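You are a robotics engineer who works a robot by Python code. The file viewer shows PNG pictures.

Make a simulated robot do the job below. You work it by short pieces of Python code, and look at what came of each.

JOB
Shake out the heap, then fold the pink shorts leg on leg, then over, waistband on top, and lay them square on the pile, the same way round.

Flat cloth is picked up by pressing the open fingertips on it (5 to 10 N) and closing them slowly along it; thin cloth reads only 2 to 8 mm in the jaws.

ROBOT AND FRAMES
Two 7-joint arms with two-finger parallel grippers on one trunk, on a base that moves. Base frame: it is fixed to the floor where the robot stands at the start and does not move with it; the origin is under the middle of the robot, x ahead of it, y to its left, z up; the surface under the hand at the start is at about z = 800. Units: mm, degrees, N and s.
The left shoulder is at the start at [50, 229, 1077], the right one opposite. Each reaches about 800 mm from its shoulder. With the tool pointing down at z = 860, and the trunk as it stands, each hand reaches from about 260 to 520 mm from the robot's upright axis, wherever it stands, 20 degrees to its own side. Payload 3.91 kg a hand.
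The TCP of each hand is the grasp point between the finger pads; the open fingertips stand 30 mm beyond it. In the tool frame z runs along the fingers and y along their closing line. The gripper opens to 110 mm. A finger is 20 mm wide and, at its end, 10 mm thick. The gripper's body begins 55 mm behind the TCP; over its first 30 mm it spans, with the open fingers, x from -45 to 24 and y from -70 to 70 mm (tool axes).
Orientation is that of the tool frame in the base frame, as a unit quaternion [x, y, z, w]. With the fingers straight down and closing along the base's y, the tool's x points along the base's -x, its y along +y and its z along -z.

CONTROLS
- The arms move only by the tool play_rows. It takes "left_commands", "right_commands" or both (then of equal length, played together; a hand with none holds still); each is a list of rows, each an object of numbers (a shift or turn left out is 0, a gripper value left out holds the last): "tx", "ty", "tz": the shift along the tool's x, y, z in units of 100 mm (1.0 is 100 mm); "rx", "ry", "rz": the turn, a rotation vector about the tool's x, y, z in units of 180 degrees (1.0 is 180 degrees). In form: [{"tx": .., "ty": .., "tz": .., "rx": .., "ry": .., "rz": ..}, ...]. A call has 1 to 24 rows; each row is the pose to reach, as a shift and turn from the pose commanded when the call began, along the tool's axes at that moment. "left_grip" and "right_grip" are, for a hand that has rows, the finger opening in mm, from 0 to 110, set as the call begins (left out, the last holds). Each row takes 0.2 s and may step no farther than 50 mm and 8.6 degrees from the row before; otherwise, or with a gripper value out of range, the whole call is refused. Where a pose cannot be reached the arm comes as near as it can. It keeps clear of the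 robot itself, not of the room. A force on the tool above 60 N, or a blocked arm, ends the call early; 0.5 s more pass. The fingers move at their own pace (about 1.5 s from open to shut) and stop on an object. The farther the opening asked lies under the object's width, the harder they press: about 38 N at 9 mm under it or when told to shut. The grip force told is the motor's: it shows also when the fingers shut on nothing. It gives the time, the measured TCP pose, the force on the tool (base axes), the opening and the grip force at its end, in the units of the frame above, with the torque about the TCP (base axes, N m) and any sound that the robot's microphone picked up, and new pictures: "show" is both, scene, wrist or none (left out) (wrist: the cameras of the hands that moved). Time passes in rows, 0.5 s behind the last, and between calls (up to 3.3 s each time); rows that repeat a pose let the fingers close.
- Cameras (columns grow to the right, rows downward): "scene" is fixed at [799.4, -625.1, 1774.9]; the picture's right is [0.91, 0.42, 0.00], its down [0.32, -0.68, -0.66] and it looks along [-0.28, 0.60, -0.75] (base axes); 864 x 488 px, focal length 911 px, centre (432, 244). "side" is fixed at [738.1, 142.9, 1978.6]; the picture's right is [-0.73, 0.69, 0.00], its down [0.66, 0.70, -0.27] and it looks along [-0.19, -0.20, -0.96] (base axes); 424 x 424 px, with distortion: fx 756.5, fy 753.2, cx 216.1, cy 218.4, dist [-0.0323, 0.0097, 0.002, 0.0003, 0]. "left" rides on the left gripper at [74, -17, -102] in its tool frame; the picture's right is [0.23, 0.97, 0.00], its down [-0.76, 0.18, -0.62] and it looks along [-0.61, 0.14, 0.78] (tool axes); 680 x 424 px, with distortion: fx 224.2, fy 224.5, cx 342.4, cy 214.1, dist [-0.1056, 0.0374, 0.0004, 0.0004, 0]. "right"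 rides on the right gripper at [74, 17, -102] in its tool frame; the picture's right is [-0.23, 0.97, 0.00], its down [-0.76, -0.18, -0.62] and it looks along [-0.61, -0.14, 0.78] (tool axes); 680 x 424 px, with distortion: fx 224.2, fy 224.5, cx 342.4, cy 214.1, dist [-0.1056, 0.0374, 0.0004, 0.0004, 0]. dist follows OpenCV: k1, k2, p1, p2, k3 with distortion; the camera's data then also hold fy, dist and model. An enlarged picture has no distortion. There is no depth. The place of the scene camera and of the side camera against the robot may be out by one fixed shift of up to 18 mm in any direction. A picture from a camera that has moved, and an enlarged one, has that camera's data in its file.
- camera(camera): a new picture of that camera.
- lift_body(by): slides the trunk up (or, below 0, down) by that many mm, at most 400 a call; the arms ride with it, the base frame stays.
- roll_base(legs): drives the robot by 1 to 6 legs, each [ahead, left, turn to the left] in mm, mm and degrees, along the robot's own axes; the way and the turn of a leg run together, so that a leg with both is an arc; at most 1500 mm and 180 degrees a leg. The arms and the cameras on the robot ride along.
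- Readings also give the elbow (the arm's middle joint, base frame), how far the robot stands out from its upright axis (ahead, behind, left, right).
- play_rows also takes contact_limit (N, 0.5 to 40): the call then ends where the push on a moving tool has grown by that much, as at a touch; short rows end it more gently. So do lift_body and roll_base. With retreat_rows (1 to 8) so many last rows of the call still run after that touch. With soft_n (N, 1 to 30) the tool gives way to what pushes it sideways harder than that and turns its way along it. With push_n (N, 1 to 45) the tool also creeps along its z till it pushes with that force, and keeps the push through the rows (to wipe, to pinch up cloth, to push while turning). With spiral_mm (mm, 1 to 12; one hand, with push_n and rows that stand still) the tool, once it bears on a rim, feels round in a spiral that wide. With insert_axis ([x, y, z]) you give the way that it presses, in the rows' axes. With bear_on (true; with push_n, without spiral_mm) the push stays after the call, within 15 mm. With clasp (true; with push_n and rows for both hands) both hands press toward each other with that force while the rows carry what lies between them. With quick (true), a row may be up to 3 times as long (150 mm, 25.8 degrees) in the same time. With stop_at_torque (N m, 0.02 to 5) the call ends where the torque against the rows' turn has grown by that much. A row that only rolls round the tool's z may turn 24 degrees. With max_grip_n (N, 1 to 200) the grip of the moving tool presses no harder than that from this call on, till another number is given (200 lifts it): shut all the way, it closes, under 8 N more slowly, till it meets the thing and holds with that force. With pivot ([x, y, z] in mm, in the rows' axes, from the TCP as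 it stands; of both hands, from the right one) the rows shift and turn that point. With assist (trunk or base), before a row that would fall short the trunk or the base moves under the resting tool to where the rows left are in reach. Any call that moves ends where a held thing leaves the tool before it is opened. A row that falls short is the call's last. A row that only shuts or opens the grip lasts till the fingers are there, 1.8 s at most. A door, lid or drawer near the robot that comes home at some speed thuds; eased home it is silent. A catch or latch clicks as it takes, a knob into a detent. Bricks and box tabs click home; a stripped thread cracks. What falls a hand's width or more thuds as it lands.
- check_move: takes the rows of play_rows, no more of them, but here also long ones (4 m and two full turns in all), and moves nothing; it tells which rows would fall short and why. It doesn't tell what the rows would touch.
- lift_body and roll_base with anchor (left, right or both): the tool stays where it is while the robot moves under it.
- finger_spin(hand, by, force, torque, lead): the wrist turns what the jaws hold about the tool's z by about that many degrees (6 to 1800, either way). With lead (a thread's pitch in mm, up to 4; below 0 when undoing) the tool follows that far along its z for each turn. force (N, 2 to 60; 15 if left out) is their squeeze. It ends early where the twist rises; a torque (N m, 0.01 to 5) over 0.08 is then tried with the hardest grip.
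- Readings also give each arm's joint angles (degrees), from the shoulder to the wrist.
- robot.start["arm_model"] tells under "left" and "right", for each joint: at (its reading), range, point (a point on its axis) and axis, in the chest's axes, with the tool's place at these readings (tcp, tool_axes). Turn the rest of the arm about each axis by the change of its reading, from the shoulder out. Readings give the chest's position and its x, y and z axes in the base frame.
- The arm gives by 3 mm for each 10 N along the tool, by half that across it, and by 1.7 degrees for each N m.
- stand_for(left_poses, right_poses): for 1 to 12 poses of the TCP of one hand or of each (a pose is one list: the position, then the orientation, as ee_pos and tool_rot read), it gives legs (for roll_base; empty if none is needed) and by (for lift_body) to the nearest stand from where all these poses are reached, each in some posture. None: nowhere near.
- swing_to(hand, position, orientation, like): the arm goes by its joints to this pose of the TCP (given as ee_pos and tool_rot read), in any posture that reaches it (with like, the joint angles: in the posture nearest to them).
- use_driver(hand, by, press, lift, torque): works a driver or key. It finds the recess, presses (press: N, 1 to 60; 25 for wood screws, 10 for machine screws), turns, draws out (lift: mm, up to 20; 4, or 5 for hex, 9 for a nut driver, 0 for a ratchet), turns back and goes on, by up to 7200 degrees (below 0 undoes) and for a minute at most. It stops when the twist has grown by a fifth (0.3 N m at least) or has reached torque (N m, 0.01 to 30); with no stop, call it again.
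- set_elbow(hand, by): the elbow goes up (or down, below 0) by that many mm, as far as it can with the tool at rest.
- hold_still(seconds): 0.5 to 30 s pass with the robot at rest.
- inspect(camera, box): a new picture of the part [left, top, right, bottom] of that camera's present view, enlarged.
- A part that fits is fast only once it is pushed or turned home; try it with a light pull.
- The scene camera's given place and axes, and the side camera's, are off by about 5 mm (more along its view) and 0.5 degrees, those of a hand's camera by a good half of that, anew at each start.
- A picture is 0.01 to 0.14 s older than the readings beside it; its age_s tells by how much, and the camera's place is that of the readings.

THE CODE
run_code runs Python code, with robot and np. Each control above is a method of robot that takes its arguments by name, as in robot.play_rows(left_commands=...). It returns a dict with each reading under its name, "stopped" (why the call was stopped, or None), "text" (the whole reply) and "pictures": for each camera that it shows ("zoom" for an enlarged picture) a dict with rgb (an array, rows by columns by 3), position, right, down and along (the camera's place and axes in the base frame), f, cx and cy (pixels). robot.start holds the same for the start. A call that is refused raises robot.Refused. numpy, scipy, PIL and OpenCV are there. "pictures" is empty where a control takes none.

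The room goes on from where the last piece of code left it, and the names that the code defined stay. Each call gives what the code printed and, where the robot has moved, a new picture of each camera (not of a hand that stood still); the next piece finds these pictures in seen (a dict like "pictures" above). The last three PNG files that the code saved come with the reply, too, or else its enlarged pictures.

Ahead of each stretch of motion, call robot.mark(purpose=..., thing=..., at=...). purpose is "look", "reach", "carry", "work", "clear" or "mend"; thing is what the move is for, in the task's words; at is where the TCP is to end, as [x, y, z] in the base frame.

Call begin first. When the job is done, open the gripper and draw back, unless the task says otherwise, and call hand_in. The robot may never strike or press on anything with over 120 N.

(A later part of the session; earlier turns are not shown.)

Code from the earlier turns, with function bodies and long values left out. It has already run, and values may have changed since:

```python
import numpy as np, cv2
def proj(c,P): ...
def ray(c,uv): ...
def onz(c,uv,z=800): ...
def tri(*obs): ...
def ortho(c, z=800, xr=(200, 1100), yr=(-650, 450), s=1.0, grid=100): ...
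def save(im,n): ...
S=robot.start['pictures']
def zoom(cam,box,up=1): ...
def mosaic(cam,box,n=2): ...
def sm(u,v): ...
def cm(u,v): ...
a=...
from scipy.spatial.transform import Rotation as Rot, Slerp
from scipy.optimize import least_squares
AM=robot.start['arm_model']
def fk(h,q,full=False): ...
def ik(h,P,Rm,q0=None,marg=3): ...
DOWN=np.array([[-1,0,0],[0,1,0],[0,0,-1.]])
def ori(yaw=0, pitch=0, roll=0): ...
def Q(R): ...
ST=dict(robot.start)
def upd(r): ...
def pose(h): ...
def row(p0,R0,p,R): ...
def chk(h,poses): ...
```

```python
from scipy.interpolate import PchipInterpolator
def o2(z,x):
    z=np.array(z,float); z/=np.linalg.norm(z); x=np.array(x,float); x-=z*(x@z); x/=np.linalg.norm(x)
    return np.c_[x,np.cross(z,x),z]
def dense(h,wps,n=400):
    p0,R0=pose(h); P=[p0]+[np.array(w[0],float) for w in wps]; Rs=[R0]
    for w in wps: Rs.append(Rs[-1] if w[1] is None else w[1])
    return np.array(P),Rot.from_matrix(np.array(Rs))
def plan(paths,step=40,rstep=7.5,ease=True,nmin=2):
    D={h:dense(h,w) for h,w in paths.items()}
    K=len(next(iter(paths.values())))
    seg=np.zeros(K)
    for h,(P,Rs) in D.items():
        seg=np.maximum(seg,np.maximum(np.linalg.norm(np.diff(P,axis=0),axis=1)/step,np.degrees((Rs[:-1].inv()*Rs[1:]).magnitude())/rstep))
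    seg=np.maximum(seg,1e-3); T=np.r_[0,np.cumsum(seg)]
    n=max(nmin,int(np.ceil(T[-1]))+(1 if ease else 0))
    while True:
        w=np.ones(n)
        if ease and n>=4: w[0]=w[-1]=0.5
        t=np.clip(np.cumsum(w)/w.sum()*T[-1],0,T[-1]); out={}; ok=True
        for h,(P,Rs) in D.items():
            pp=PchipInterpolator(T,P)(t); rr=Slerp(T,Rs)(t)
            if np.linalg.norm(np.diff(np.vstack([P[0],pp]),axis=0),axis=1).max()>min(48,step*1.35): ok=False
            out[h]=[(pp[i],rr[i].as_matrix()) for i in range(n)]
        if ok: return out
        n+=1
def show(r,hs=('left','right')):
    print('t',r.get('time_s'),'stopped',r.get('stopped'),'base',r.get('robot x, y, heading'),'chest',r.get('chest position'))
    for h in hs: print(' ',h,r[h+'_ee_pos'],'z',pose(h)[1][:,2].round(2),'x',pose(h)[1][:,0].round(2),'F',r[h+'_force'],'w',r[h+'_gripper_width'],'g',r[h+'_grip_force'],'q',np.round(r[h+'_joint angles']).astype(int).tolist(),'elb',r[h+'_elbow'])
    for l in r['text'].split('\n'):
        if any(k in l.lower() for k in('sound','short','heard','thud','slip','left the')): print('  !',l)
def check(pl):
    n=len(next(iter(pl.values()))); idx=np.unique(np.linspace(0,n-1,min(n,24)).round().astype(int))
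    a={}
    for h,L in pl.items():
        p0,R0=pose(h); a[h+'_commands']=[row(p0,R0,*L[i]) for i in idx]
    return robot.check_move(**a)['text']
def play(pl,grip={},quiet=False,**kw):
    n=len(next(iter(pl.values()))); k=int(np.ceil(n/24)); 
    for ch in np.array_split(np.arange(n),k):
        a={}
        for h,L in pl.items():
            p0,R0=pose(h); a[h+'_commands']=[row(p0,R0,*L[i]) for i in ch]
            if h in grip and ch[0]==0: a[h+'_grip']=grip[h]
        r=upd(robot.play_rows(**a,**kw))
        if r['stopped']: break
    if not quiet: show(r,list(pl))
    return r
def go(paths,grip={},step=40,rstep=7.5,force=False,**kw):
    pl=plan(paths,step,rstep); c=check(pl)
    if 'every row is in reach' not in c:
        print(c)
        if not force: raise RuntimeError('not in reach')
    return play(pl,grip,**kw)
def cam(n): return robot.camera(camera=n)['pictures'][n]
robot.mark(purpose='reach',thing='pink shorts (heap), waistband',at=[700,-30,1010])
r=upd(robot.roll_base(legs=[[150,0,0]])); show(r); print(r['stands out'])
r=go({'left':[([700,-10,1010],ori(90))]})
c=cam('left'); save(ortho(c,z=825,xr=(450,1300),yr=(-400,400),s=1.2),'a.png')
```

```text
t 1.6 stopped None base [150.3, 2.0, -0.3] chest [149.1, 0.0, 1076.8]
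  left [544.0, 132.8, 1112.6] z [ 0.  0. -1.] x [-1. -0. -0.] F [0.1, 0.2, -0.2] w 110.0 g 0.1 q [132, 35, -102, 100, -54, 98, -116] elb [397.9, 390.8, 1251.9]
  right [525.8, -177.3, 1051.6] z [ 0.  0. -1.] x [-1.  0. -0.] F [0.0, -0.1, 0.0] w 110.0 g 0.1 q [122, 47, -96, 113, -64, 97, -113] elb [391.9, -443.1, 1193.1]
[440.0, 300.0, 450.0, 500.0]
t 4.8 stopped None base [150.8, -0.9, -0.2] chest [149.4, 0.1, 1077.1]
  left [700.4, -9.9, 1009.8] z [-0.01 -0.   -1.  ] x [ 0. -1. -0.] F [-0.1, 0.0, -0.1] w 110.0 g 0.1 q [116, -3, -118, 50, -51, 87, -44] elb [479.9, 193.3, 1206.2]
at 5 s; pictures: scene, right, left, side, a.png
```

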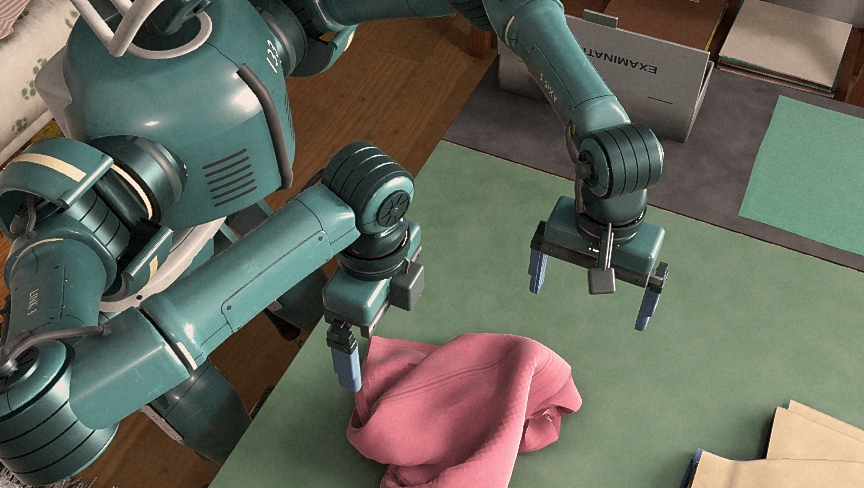

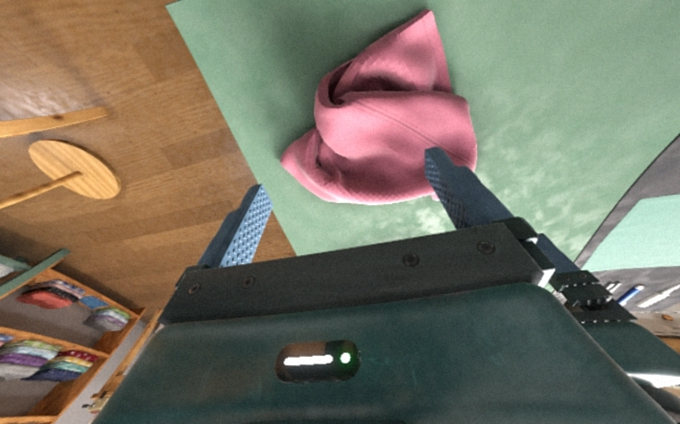

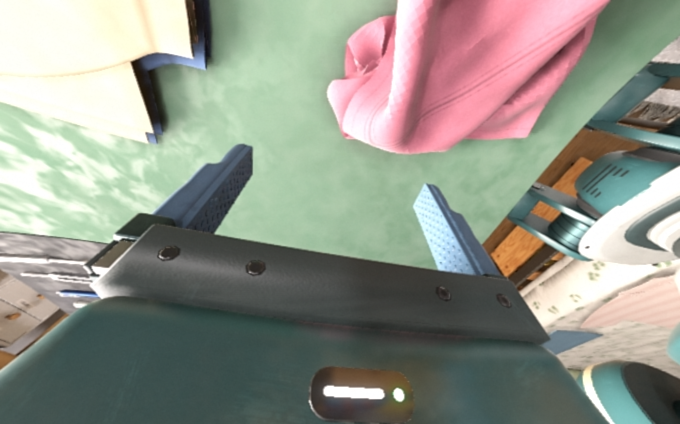

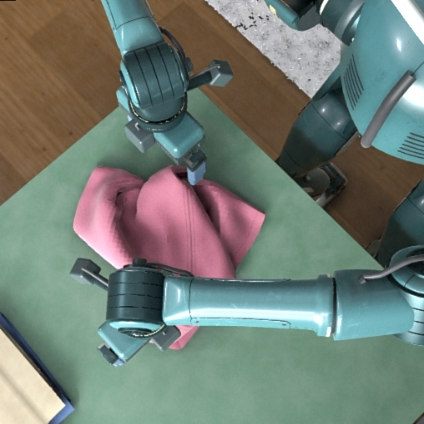

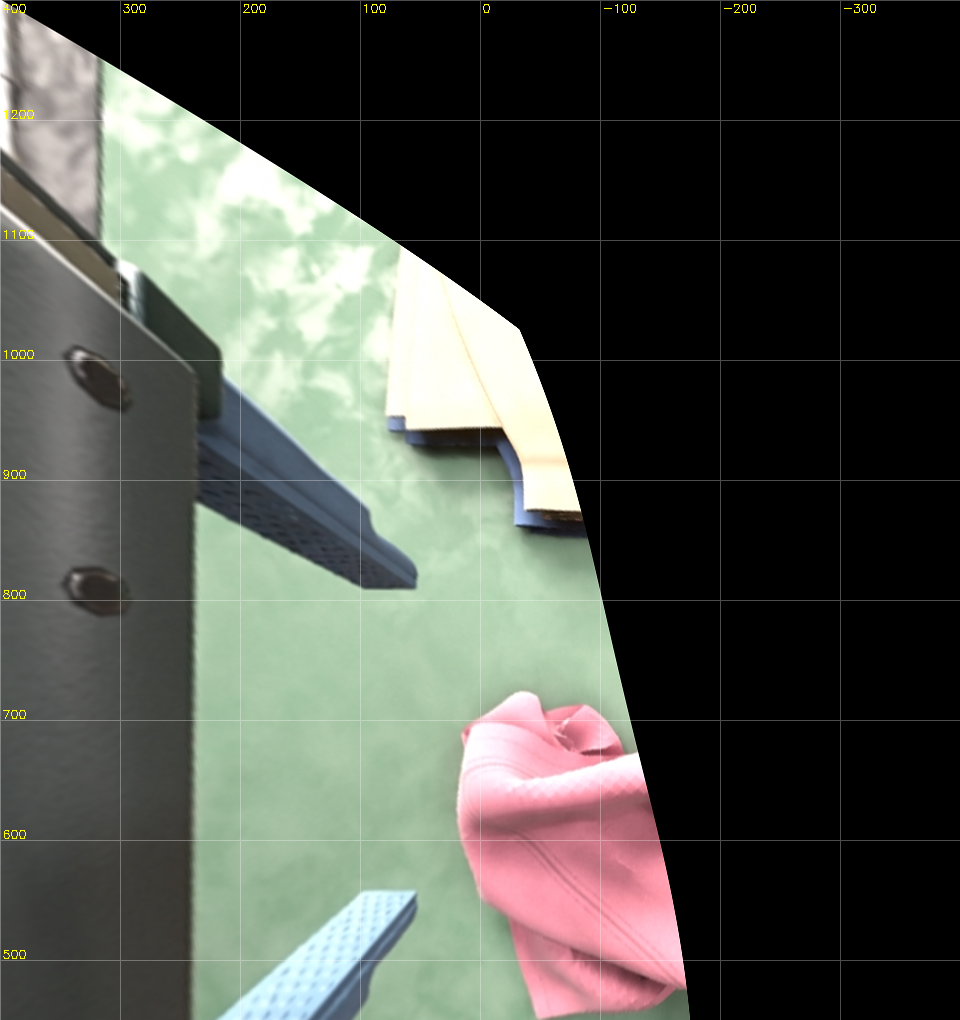

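```python
L1=cam('left'); R1=cam('right'); SC1=cam('scene'); SD1=cam('side')
z1=zoom('left',[315,0,455,90]); z2=zoom('left',[315,75,455,165])
save(np.vstack([cv2.resize(z1['rgb'],None,fx=1.6,fy=1.6,interpolation=cv2.INTER_CUBIC),cv2.resize(z2['rgb'],None,fx=1.6,fy=1.6,interpolation=cv2.INTER_CUBIC)]),'a.png')
z3=zoom('right',[270,0,500,215]); save(cv2.resize(z3['rgb'],None,fx=1.6,fy=1.6,interpolation=cv2.INTER_CUBIC),'b.png')
z4=zoom('left',[0,0,240,150]); save(z4['rgb'],'c.png')
```

```text
at 5 s; pictures: a.png, b.png, c.png
```

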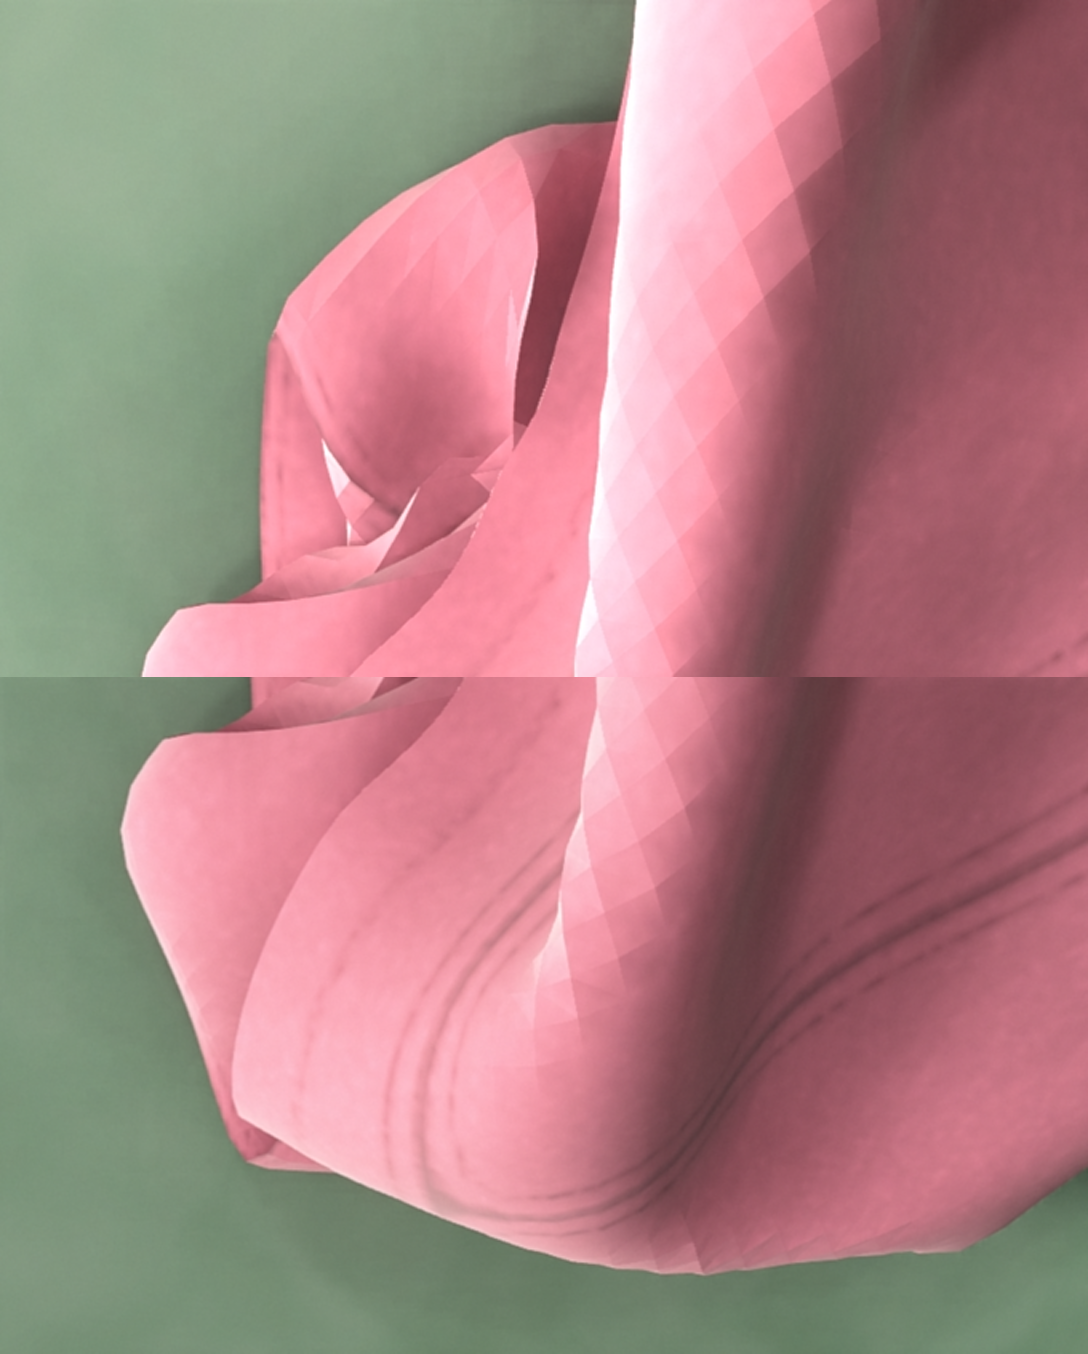

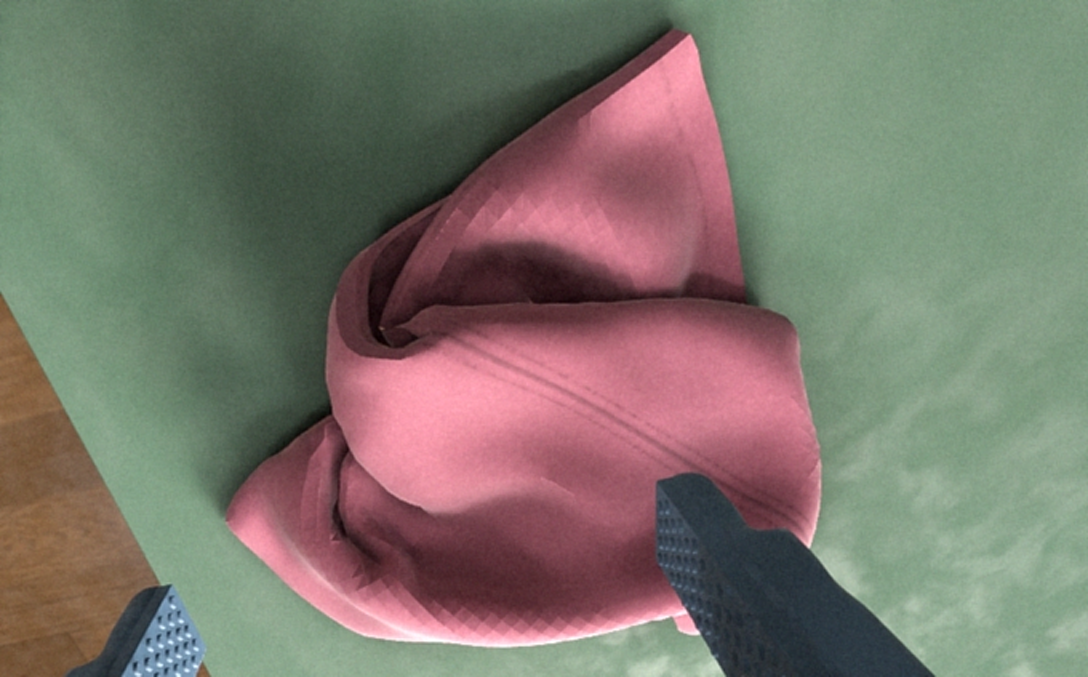

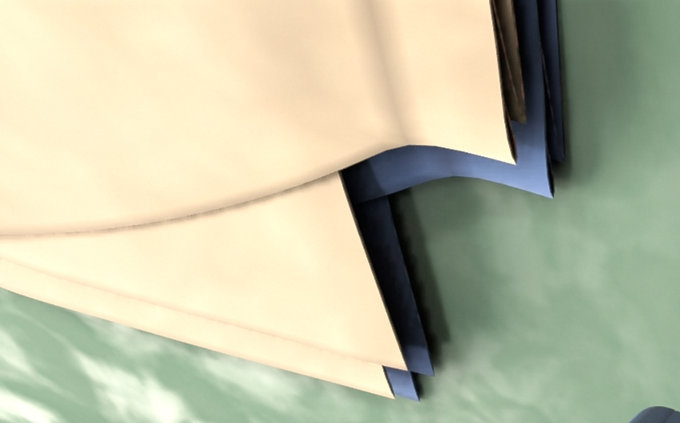

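```python
for n,uv in [('c3',(278,335)),('e1',(510,140)),('e2',(610,122)),('mid',(420,330)),('seam in',(400,515)),('c4 edge',(180,610)),('c4 edge2',(450,565)),('wb edge',(545,400)),('ridge',(610,330))]:
    p=np.array(uv)/1.6; print(n,onz(z1,p,815).round(),onz(z1,p,850).round())
print(tri((z1,np.array((278,335))/1.6),(S['scene'],cm(1432,670))), tri((z1,np.array((278,335))/1.6),(S['side'],sm(355,936))))
print(tri((z2,np.array((240,1112-678))/1.6),(S['scene'],cm(1506,255))), tri((z2,np.array((240,1112-678))/1.6),(S['side'],sm(645,1138))))
print('hem corner',tri((z3,np.array((690,35))/1.6),(L1,(528,137))))
print('pile',tri((z4,(515,163)),(S['scene'],(620+295/3.54,350+356/3.54))),tri((z4,(407,370)),(S['scene'],(620+559/3.54,350+199/3.54))),tri((z4,(394,398)),(S['scene'],(620+605/3.54,350+175/3.54))))
print('table corner',tri((R1,(165,5)),(S['right'],(230,127))))
save(ortho(z1,z=820,xr=(640,760),yr=(-150,-20),s=6,grid=20),'a.png')
```

```text
c3 [711. -86. 815.] [712. -85. 850.]
e1 [ 684. -115.  815.] [ 688. -112.  850.]
e2 [ 670. -121.  815.] [ 676. -116.  850.]
mid [690. -92. 815.] [693. -91. 850.]
seam in [686. -68. 815.] [690. -70. 850.]
c4 edge [719. -46. 815.] [719. -50. 850.]
c4 edge2 [675. -63. 815.] [680. -65. 850.]
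wb edge [668. -88. 815.] [674. -87. 850.]
ridge [661. -98. 815.] [668. -97. 850.]
(array([711.9, -85.6, 829. ]), [0.2, 0.2]) (array([714.5, -85.7, 807.2]), [3.2, 3.2])
(array([6.953e+02, 7.000e-01, 8.442e+02]), [0.1, 0.1]) (array([696.6,   5.9, 828.5]), [2.8, 2.8])
hem corner (array([443.2, -49.8, 818.1]), [2.4, 2.4])
pile (array([867.6, -38.4, 839.2]), [0.6, 0.6]) (array([934. ,  57.6, 836.3]), [0.8, 0.8]) (array([946.7,  75.5, 833.4]), [1.0, 1.0])
table corner (array([ 365.2, -358.1,  800.8]), [0.6, 0.6])
at 5 s; pictures: a.png
```

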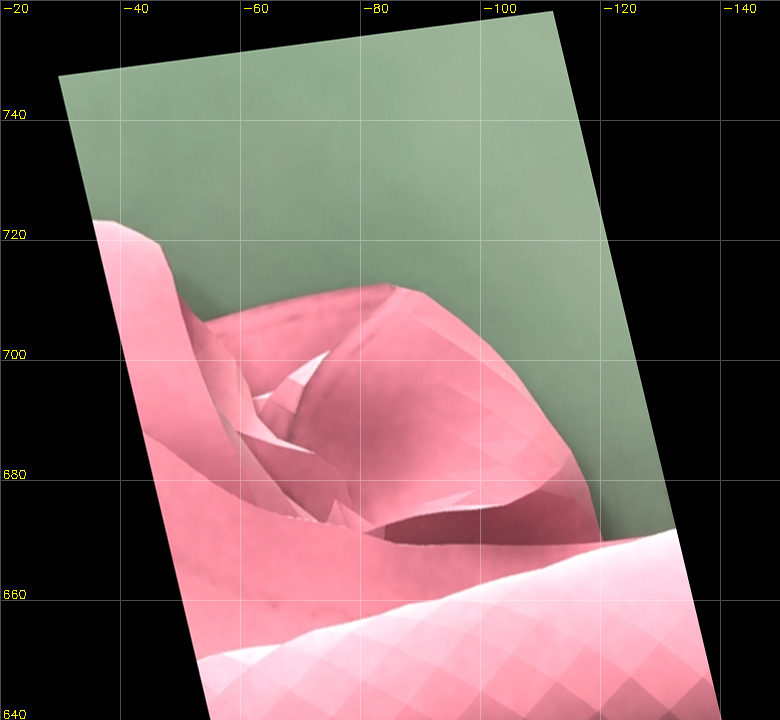

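```python
robot.mark(purpose='reach',thing='pink shorts, waistband corner',at=[699,-100,832])
r=go({'left':[([700,-90,930],ori(180)),([699,-100,872],ori(200))]},grip={'left':58})
c=cam('left'); save(zoom('left',[200,40,480,260])['rgb'],'a.png')
```

```text
t 8.4 stopped None base [150.8, -0.9, -0.2] chest [149.4, 0.0, 1076.7]
  left [699.1, -100.3, 872.3] z [ 0.01 -0.   -1.  ] x [0.94 0.34 0.01] F [0.3, -0.2, 0.1] w 58.4 g 0.0 q [98, -20, -121, 32, -57, 79, 67] elb [483.1, 106.2, 1105.9]
at 8 s; pictures: scene, left, side, a.png
```

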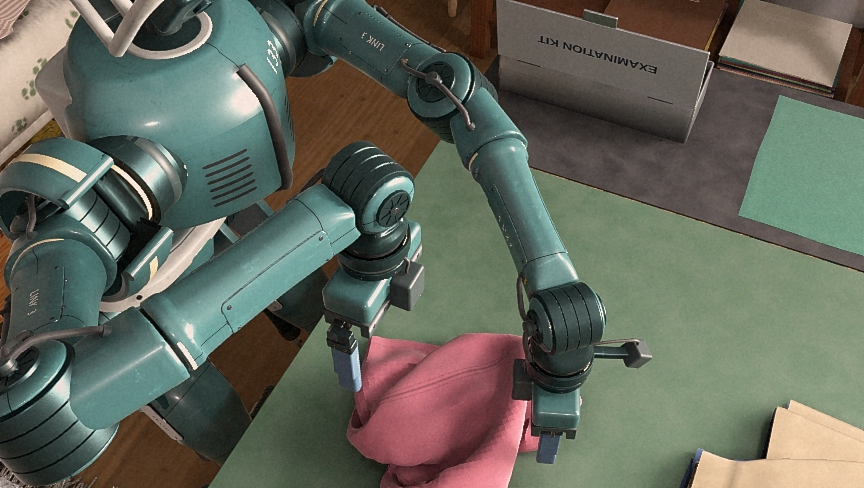

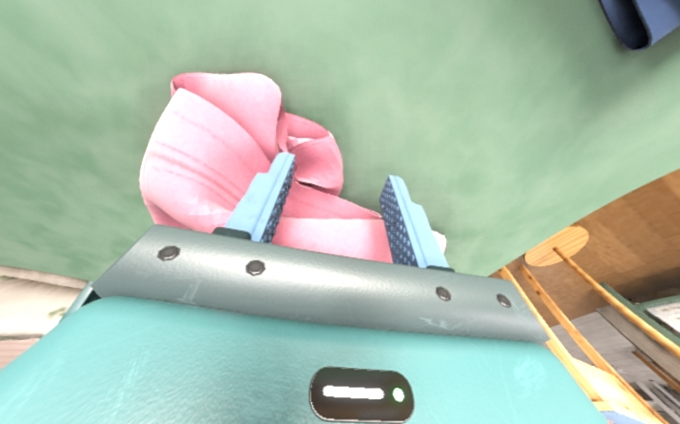

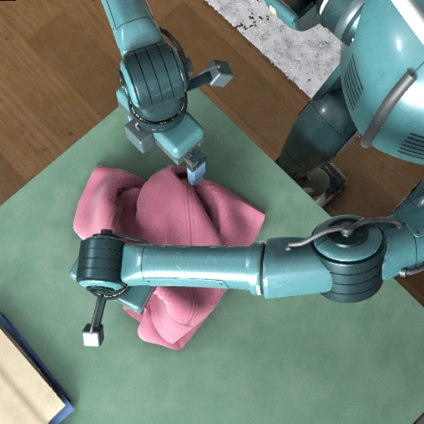

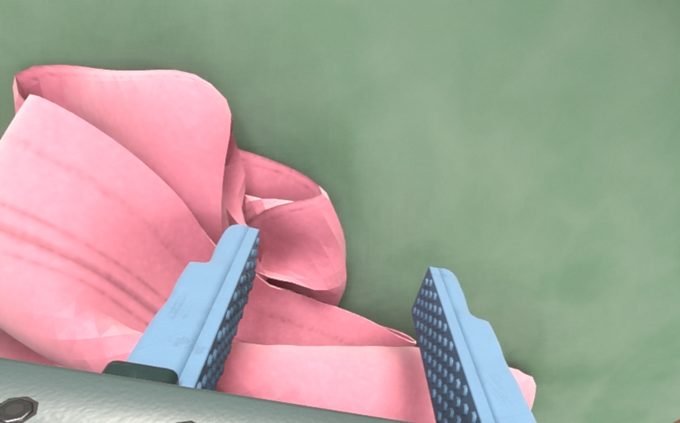

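```python
z5=zoom('left',[275,105,405,235]); save(cv2.resize(z5['rgb'],None,fx=2,fy=2,interpolation=cv2.INTER_CUBIC),'a.png')
z6=zoom('left',[330,185,460,255]); save(cv2.resize(z6['rgb'],None,fx=1.5,fy=1.5,interpolation=cv2.INTER_CUBIC),'b.png')
print(onz(c,(378,215),810),onz(c,(378,215),830))
```

```text
[ 670.12088648 -159.78766009  810.        ] [ 681.18656102 -147.5501634   830.        ]
at 8 s; pictures: a.png, b.png
```

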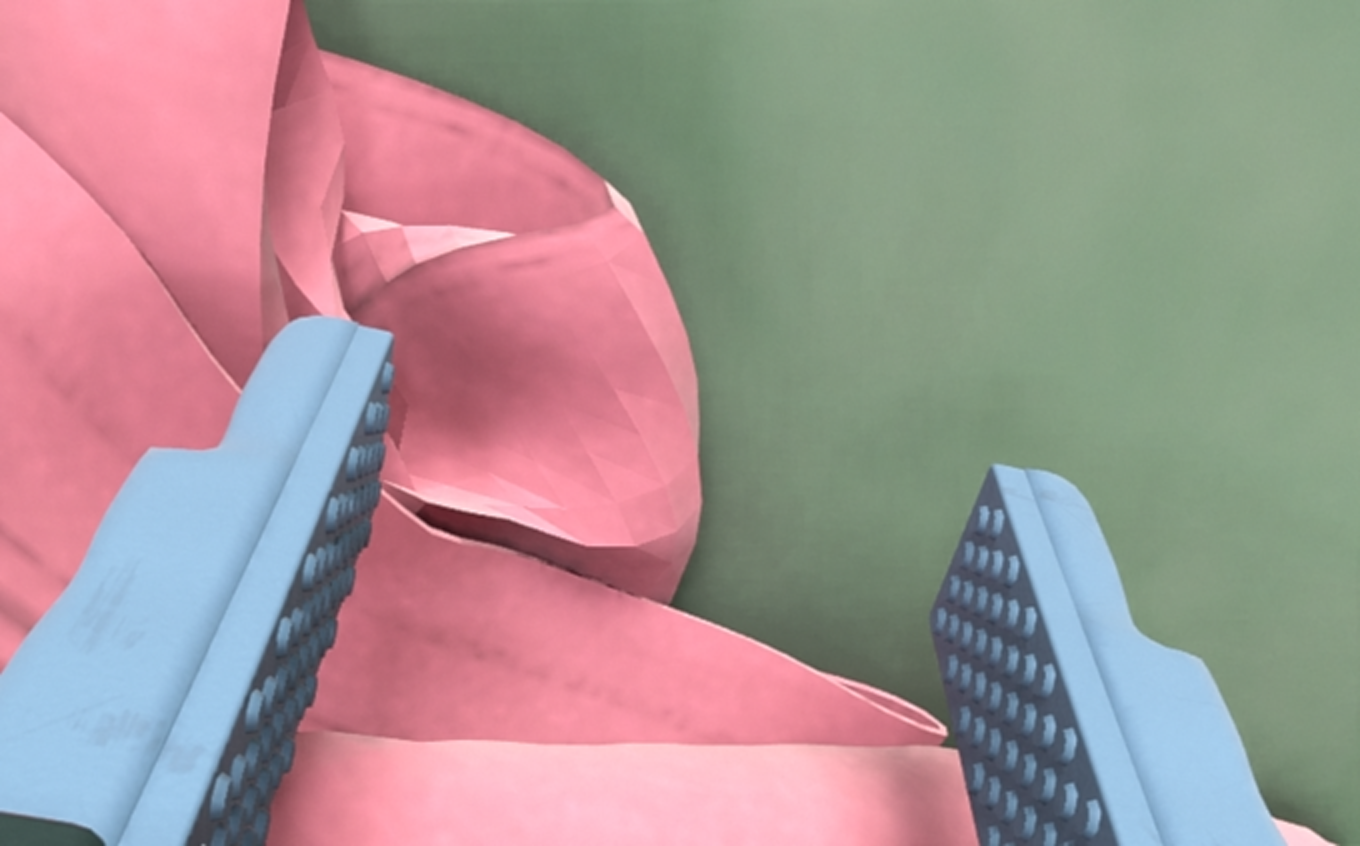

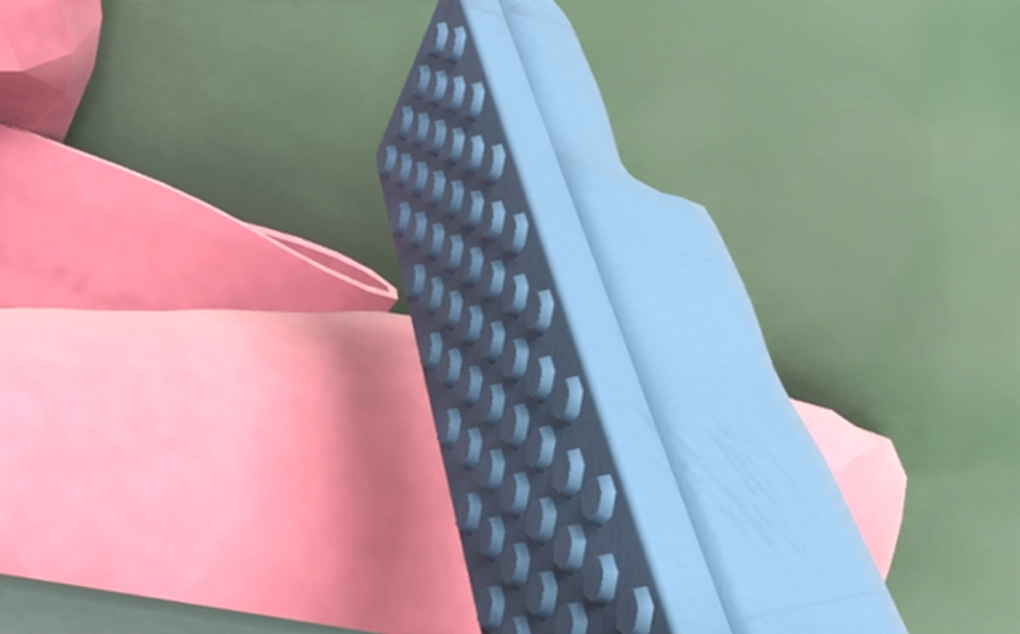

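```python
def hold_rows(hs,n): return {h+'_commands':[dict(tx=0.,ty=0.,tz=0.)]*n for h in hs}
r=go({'left':[([698,-100,826],ori(200))]},grip={'left':53},step=8,contact_limit=5)
print(r['text'][:300])
```

```text
t 10.7 stopped stopped in row 6 (left hand): the force on the tool changed by as much as was asked; the commanded pose now lies on the row's line, as far along as the tool got base [150.8, -0.9, -0.2] chest [149.2, 0.0, 1076.9]
  left [698.3, -100.0, 839.0] z [ 0.  0. -1.] x [0.94 0.34 0.  ] F [0.4, -0.8, 2.3] w 53.2 g 0.1 q [93, -21, -120, 30, -61, 78, 67] elb [483.1, 102.0, 1083.1]
time_s: 10.7
left_ee_pos: [698.3, -100.0, 839.0]
left_tool_rot: [0.985, 0.175, 0.002, -0.002]
left_force: [0.4, -0.8, 2.3]
left_moment: [0.05, 0.02, 0.0]
left_gripper_width: 53.2
left_grip_force: 0.1
left_joint angles: [93.2, -20.9, -120.1, 29.9, -61.1, 77.8, 66.9]
left_elbow: [483.1, 102.0, 1083.1]
at 11 s; pictures: scene, left, side
```

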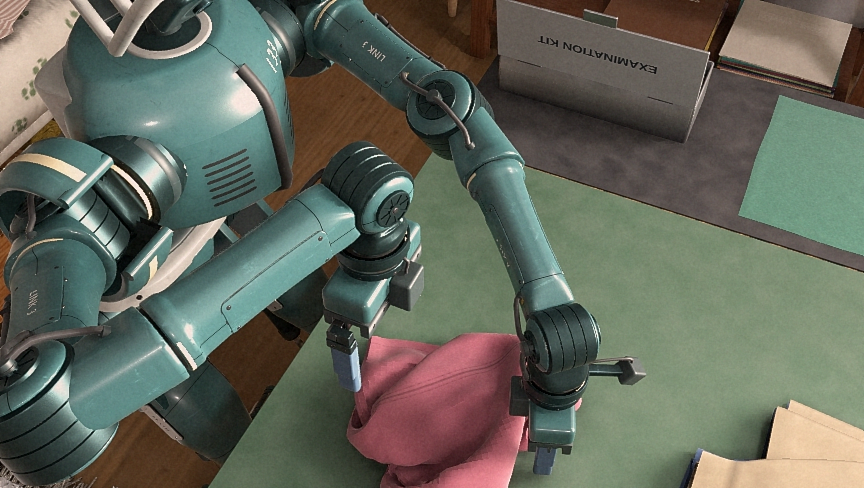

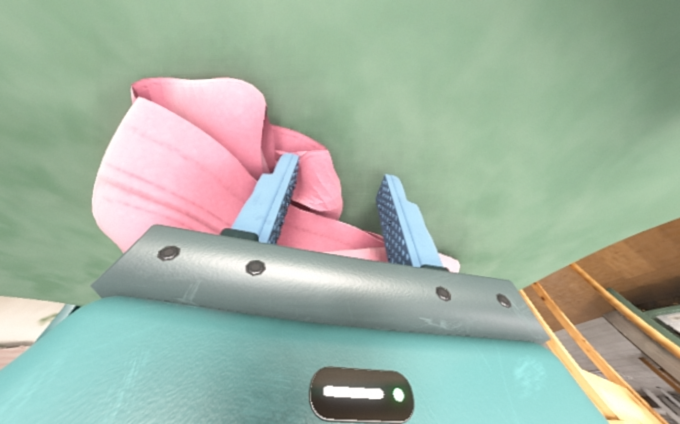

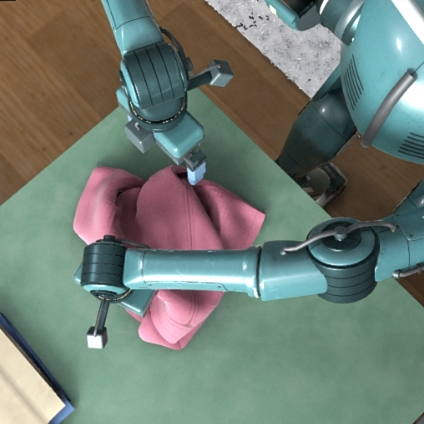

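```python
r=upd(robot.play_rows(**hold_rows(['left'],8),left_grip=0,push_n=6)); show(r,['left'])
save(cv2.resize(zoom('left',[255,95,415,245])['rgb'],None,fx=1.5,fy=1.5,interpolation=cv2.INTER_CUBIC),'a.png')
```

```text
t 13.5 stopped None base [150.8, -0.9, -0.2] chest [149.0, 0.1, 1077.0]
  left [697.7, -99.4, 837.9] z [ 0. -0. -1.] x [0.94 0.34 0.  ] F [-0.2, 0.4, 6.1] w 1.6 g 38.2 q [93, -20, -120, 31, -61, 77, 67] elb [484.2, 106.0, 1083.9]
at 14 s; pictures: scene, left, side, a.png
```

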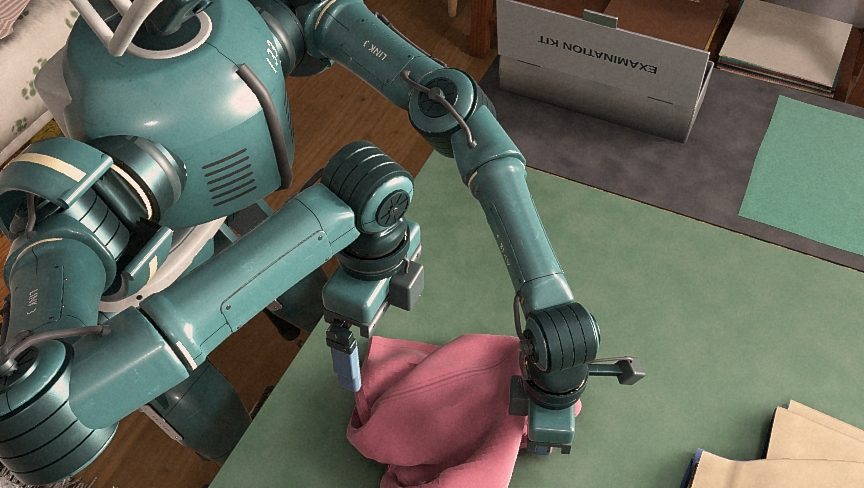

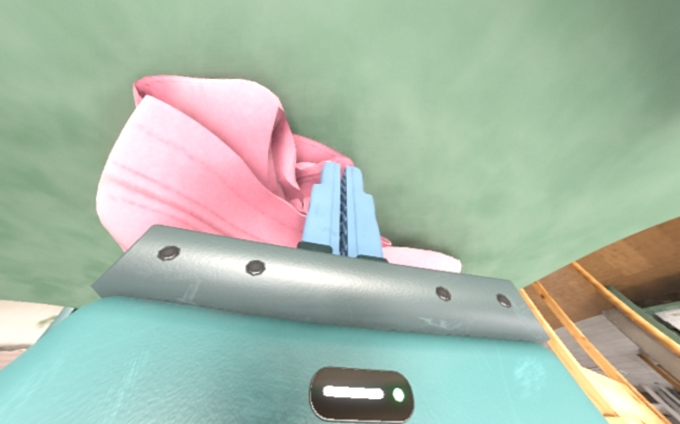

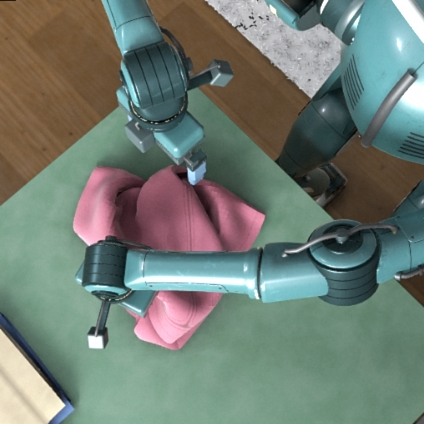

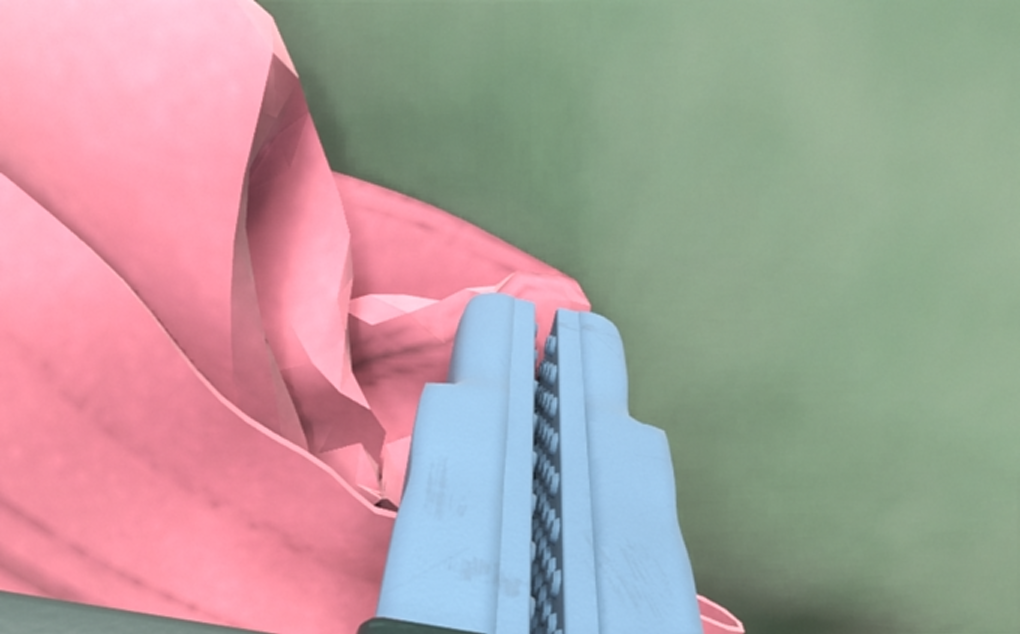

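```python
robot.mark(purpose='work',thing='pink shorts: lift from the heap',at=[705,-90,910])
r=go({'left':[([705,-90,910],ori(200))]},step=20)
save(cv2.resize(zoom('left',[235,65,435,255])['rgb'],None,fx=1.5,fy=1.5,interpolation=cv2.INTER_CUBIC),'a.png')
```

```text
t 15.3 stopped None base [150.8, -0.9, -0.2] chest [149.5, -0.1, 1077.0]
  left [705.1, -90.9, 907.4] z [-0.    0.01 -1.  ] x [0.94 0.34 0.  ] F [-0.2, -0.2, -1.2] w 1.6 g 38.2 q [100, -19, -117, 30, -59, 84, 65] elb [483.1, 110.1, 1119.0]
at 15 s; pictures: scene, left, side, a.png
```

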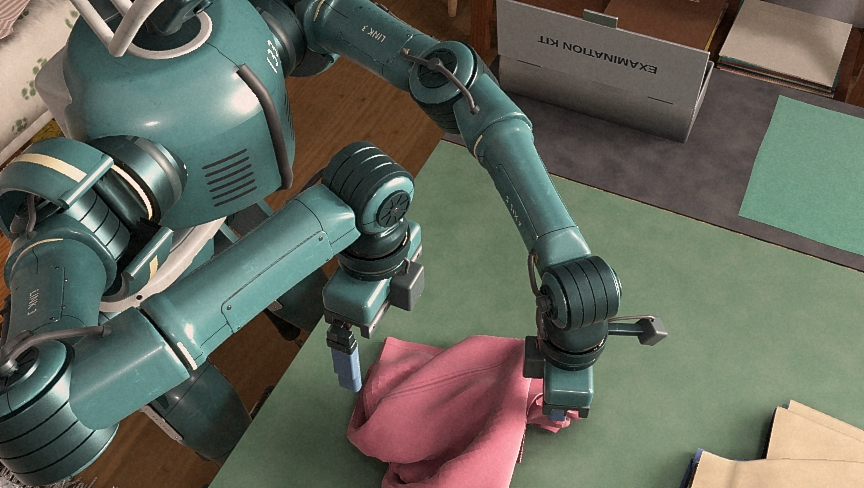

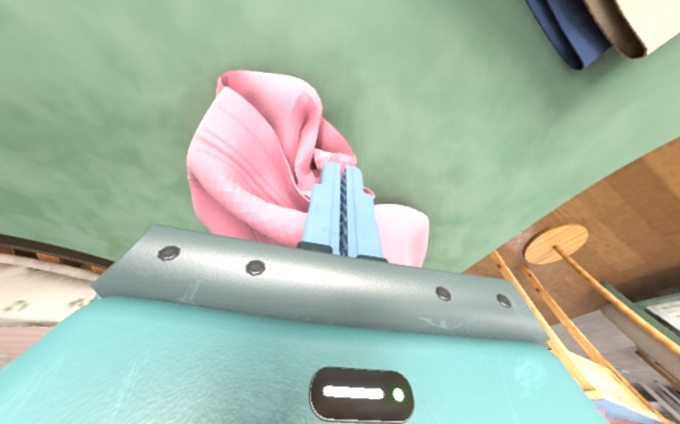

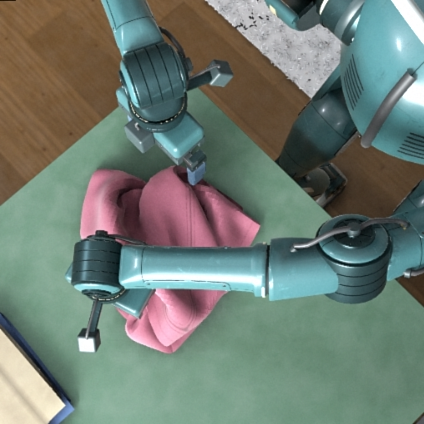

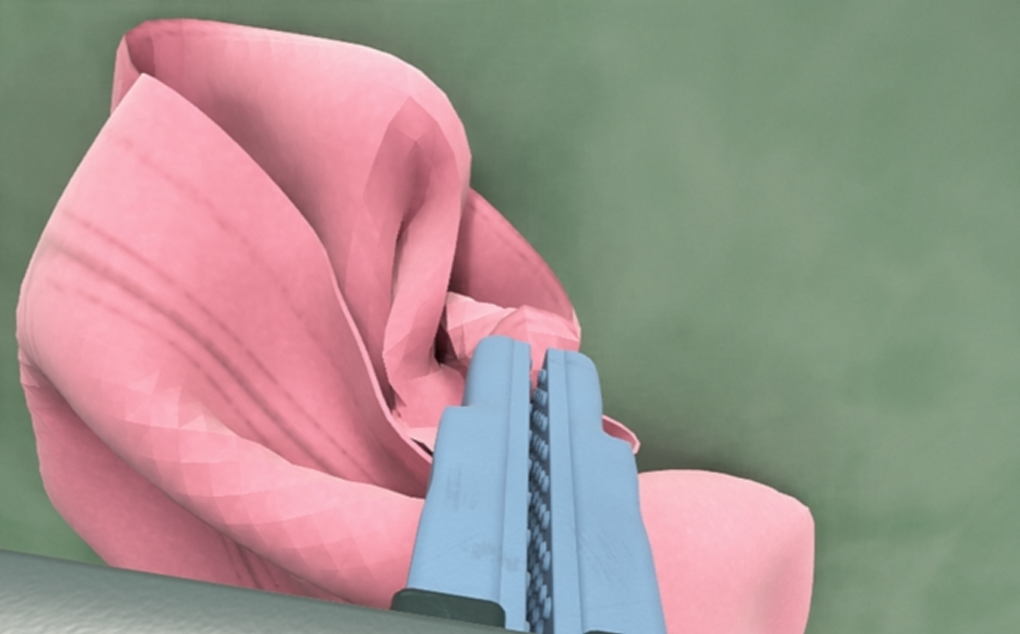

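```python
def hz(az,down,roll=0):
    # fingers toward azimuth az, 'down' degrees below level, camera on top
    a,d=np.radians([az,down]); z=[np.cos(a)*np.cos(d),np.sin(a)*np.cos(d),-np.sin(d)]
    x=[np.cos(a)*np.sin(d),np.sin(a)*np.sin(d),np.cos(d)]
    return o2(z,x)@Rot.from_euler('z',roll,degrees=True).as_matrix()
print(np.abs(hz(20,90)-ori(200)).max())
paths={'left':[([700,0,1030],hz(15,80)),([670,50,1140],hz(10,68)),([635,60,1240],hz(5,55))],
       'right':[([530,-220,1060],ori(-55,10)),([530,-250,1040],o2([.35,.35,-.87],[.3,1,0])),([530,-250,1010],hz(60,25))]}
pl=plan(paths,step=35); print(len(pl['left']),check(pl))
q=ST['right_joint angles']
for p,R in pl['right'][::2]:
    q,e=ik('right',p-np.array(ST['chest position']),R,q); print(q.round(),round(e,1))
```

```text
2.220446049250313e-16
23 every row is in reach
[ 122.   48.  -96.  114.  -64.   97. -110.] 0.0
[125.  49. -98. 114. -65.  98. -97.] 0.0
[ 127.   50. -100.  115.  -67.   98.  -84.] 0.0
[ 129.   50. -102.  116.  -68.   99.  -70.] 0.0
[ 130.   52. -103.  116.  -68.   98.  -59.] 0.0
[ 130.   59. -103.  118.  -68.   93.  -51.] 0.0
[ 130.   66. -103.  121.  -68.   87.  -43.] 0.0
[ 129.   73. -103.  124.  -70.   81.  -34.] 0.0
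[ 128.   80. -104.  128.  -71.   73.  -26.] 0.0
[ 125.   88. -106.  128.  -66.   62.  -30.] 0.0
[ 122.   94. -110.  129.  -59.   50.  -36.] 0.0
[ 121.   99. -116.  129.  -50.   42.  -45.] 0.0
at 19 s; pictures: scene, side
```

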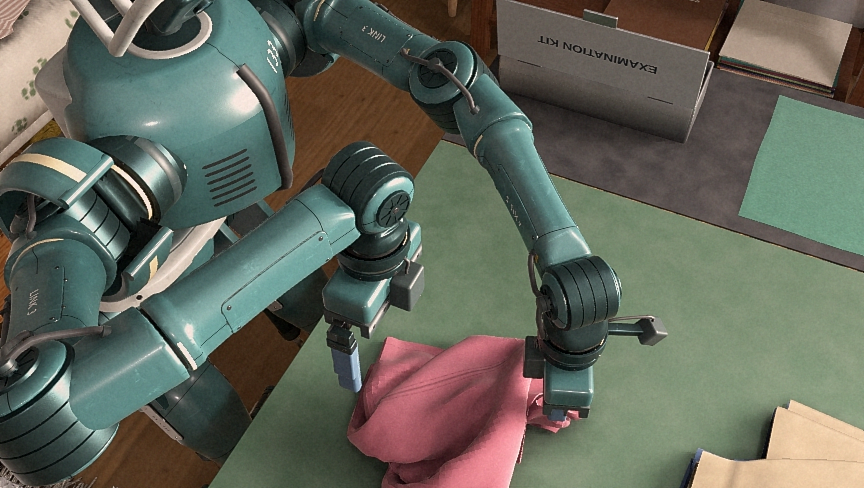

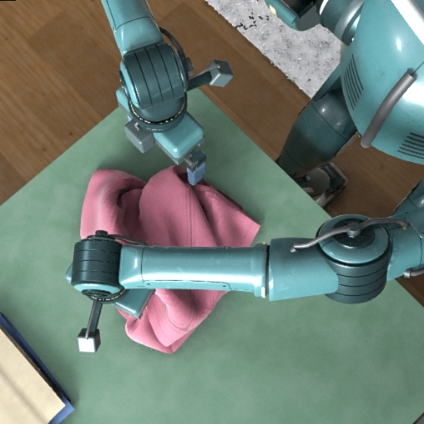

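```python
robot.mark(purpose='work',thing='pink shorts: lift and let hang',at=[635,60,1440])
r=play(pl)
if not r['stopped'] and r['left_force'][2]<-0.5:
    r=upd(robot.lift_body(by=200)); show(r)
```

```text
t 24.3 stopped None base [150.8, -0.9, -0.2] chest [149.9, 0.2, 1075.5]
  left [635.7, 60.7, 1240.0] z [ 0.57  0.05 -0.82] x [0.82 0.08 0.57] F [-0.2, -0.2, -1.6] w 1.6 g 37.8 q [147, 16, -109, 80, -68, 85, 64] elb [369.0, 298.1, 1326.0]
  right [530.2, -249.8, 1009.5] z [ 0.45  0.78 -0.42] x [0.21 0.37 0.91] F [0.5, -0.4, 0.3] w 110.0 g 0.1 q [117, 98, -111, 129, -49, 42, -45] elb [180.1, -538.1, 1056.9]
t 27.4 stopped None base [150.8, -0.9, -0.2] chest [149.7, -0.1, 1276.8]
  left [636.3, 61.2, 1438.9] z [ 0.57  0.05 -0.82] x [0.82 0.08 0.57] F [-0.1, 0.1, -2.1] w 1.6 g 38.3 q [147, 16, -109, 81, -68, 84, 64] elb [369.1, 297.9, 1528.0]
  right [529.5, -250.3, 1209.0] z [ 0.45  0.78 -0.43] x [0.21 0.37 0.9 ] F [0.5, -0.3, 0.3] w 110.0 g 0.1 q [119, 99, -114, 129, -50, 42, -45] elb [179.0, -538.0, 1256.1]
at 28 s; pictures: scene, right, left, side
```

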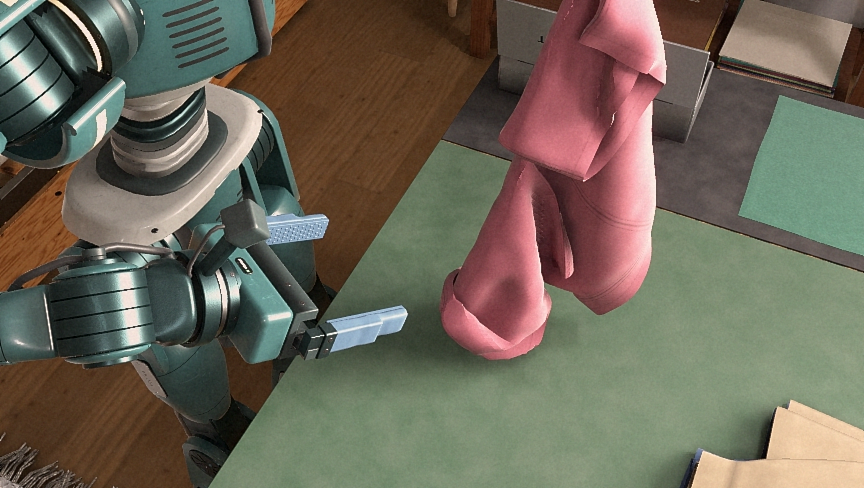

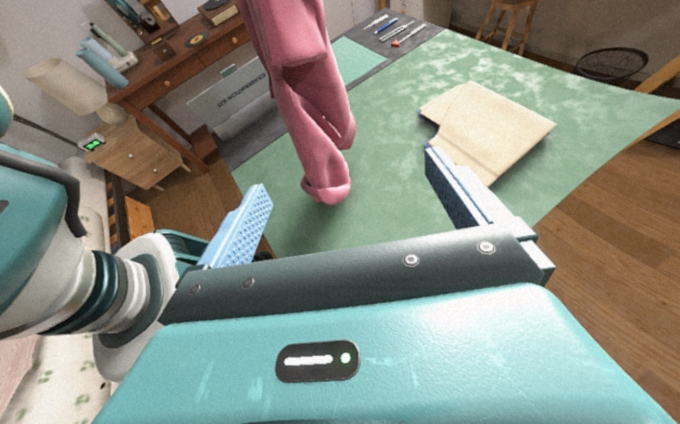

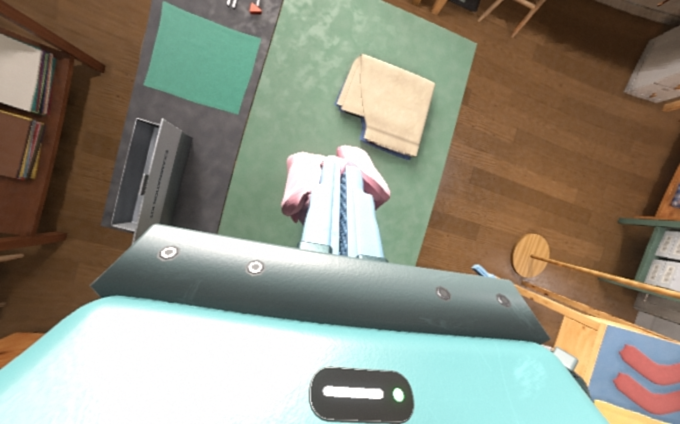

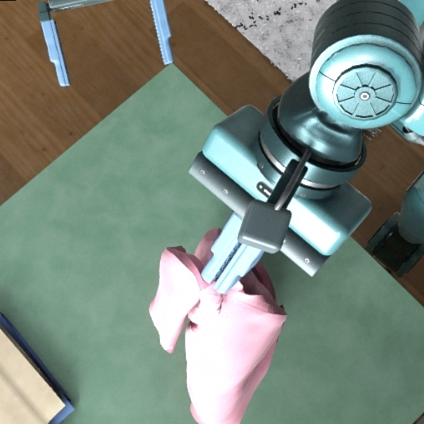

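```python
L2=cam('left'); R2=cam('right'); SC2=cam('scene'); SD2=cam('side')
PZL=zoom('left',[325,45,445,165]); PZR=zoom('right',[410,70,570,195])
def crop(c,box,s=1.0):
    return c
sa=zoom('scene',[420,0,690,185]); sb=zoom('scene',[420,180,690,365])
save(np.vstack([sa['rgb'],sb['rgb']]),'a.png')
ra=zoom('right',[220,0,380,105]); rb=zoom('right',[220,100,380,205])
sd=zoom('side',[120,220,320,424])
save(np.hstack([np.vstack([ra['rgb'],rb['rgb']]),cv2.resize(sd['rgb'],(848,848),interpolation=cv2.INTER_CUBIC)]),'b.png')
save(np.hstack([ortho(PZL,z=836,xr=(820,1220),yr=(-300,120),s=1.6,grid=50),ortho(PZR,z=836,xr=(820,1220),yr=(-300,120),s=1.6,grid=50)]),'c.png')
```

```text
Traceback (most recent call last):
  File "code16", line 10, in <module>
    save(np.hstack([np.vstack([ra['rgb'],rb['rgb']]),cv2.resize(sd['rgb'],(848,848),interpolation=cv2.INTER_CUBIC)]),'b.png')
         ~~~~~~~~~^^^^^^^^^^^^^^^^^^^^^^^^^^^^^^^^^^^^^^^^^^^^^^^^^^^^^^^^^^^^^^^^^^^^^^^^^^^^^^^^^^^^^^^^^^^^^^^^^^
ValueError: all the input array dimensions except for the concatenation axis must match exactly, but along dimension 0, the array at index 0 has size 846 and the array at index 1 has size 848
at 33 s; pictures: a.png
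```

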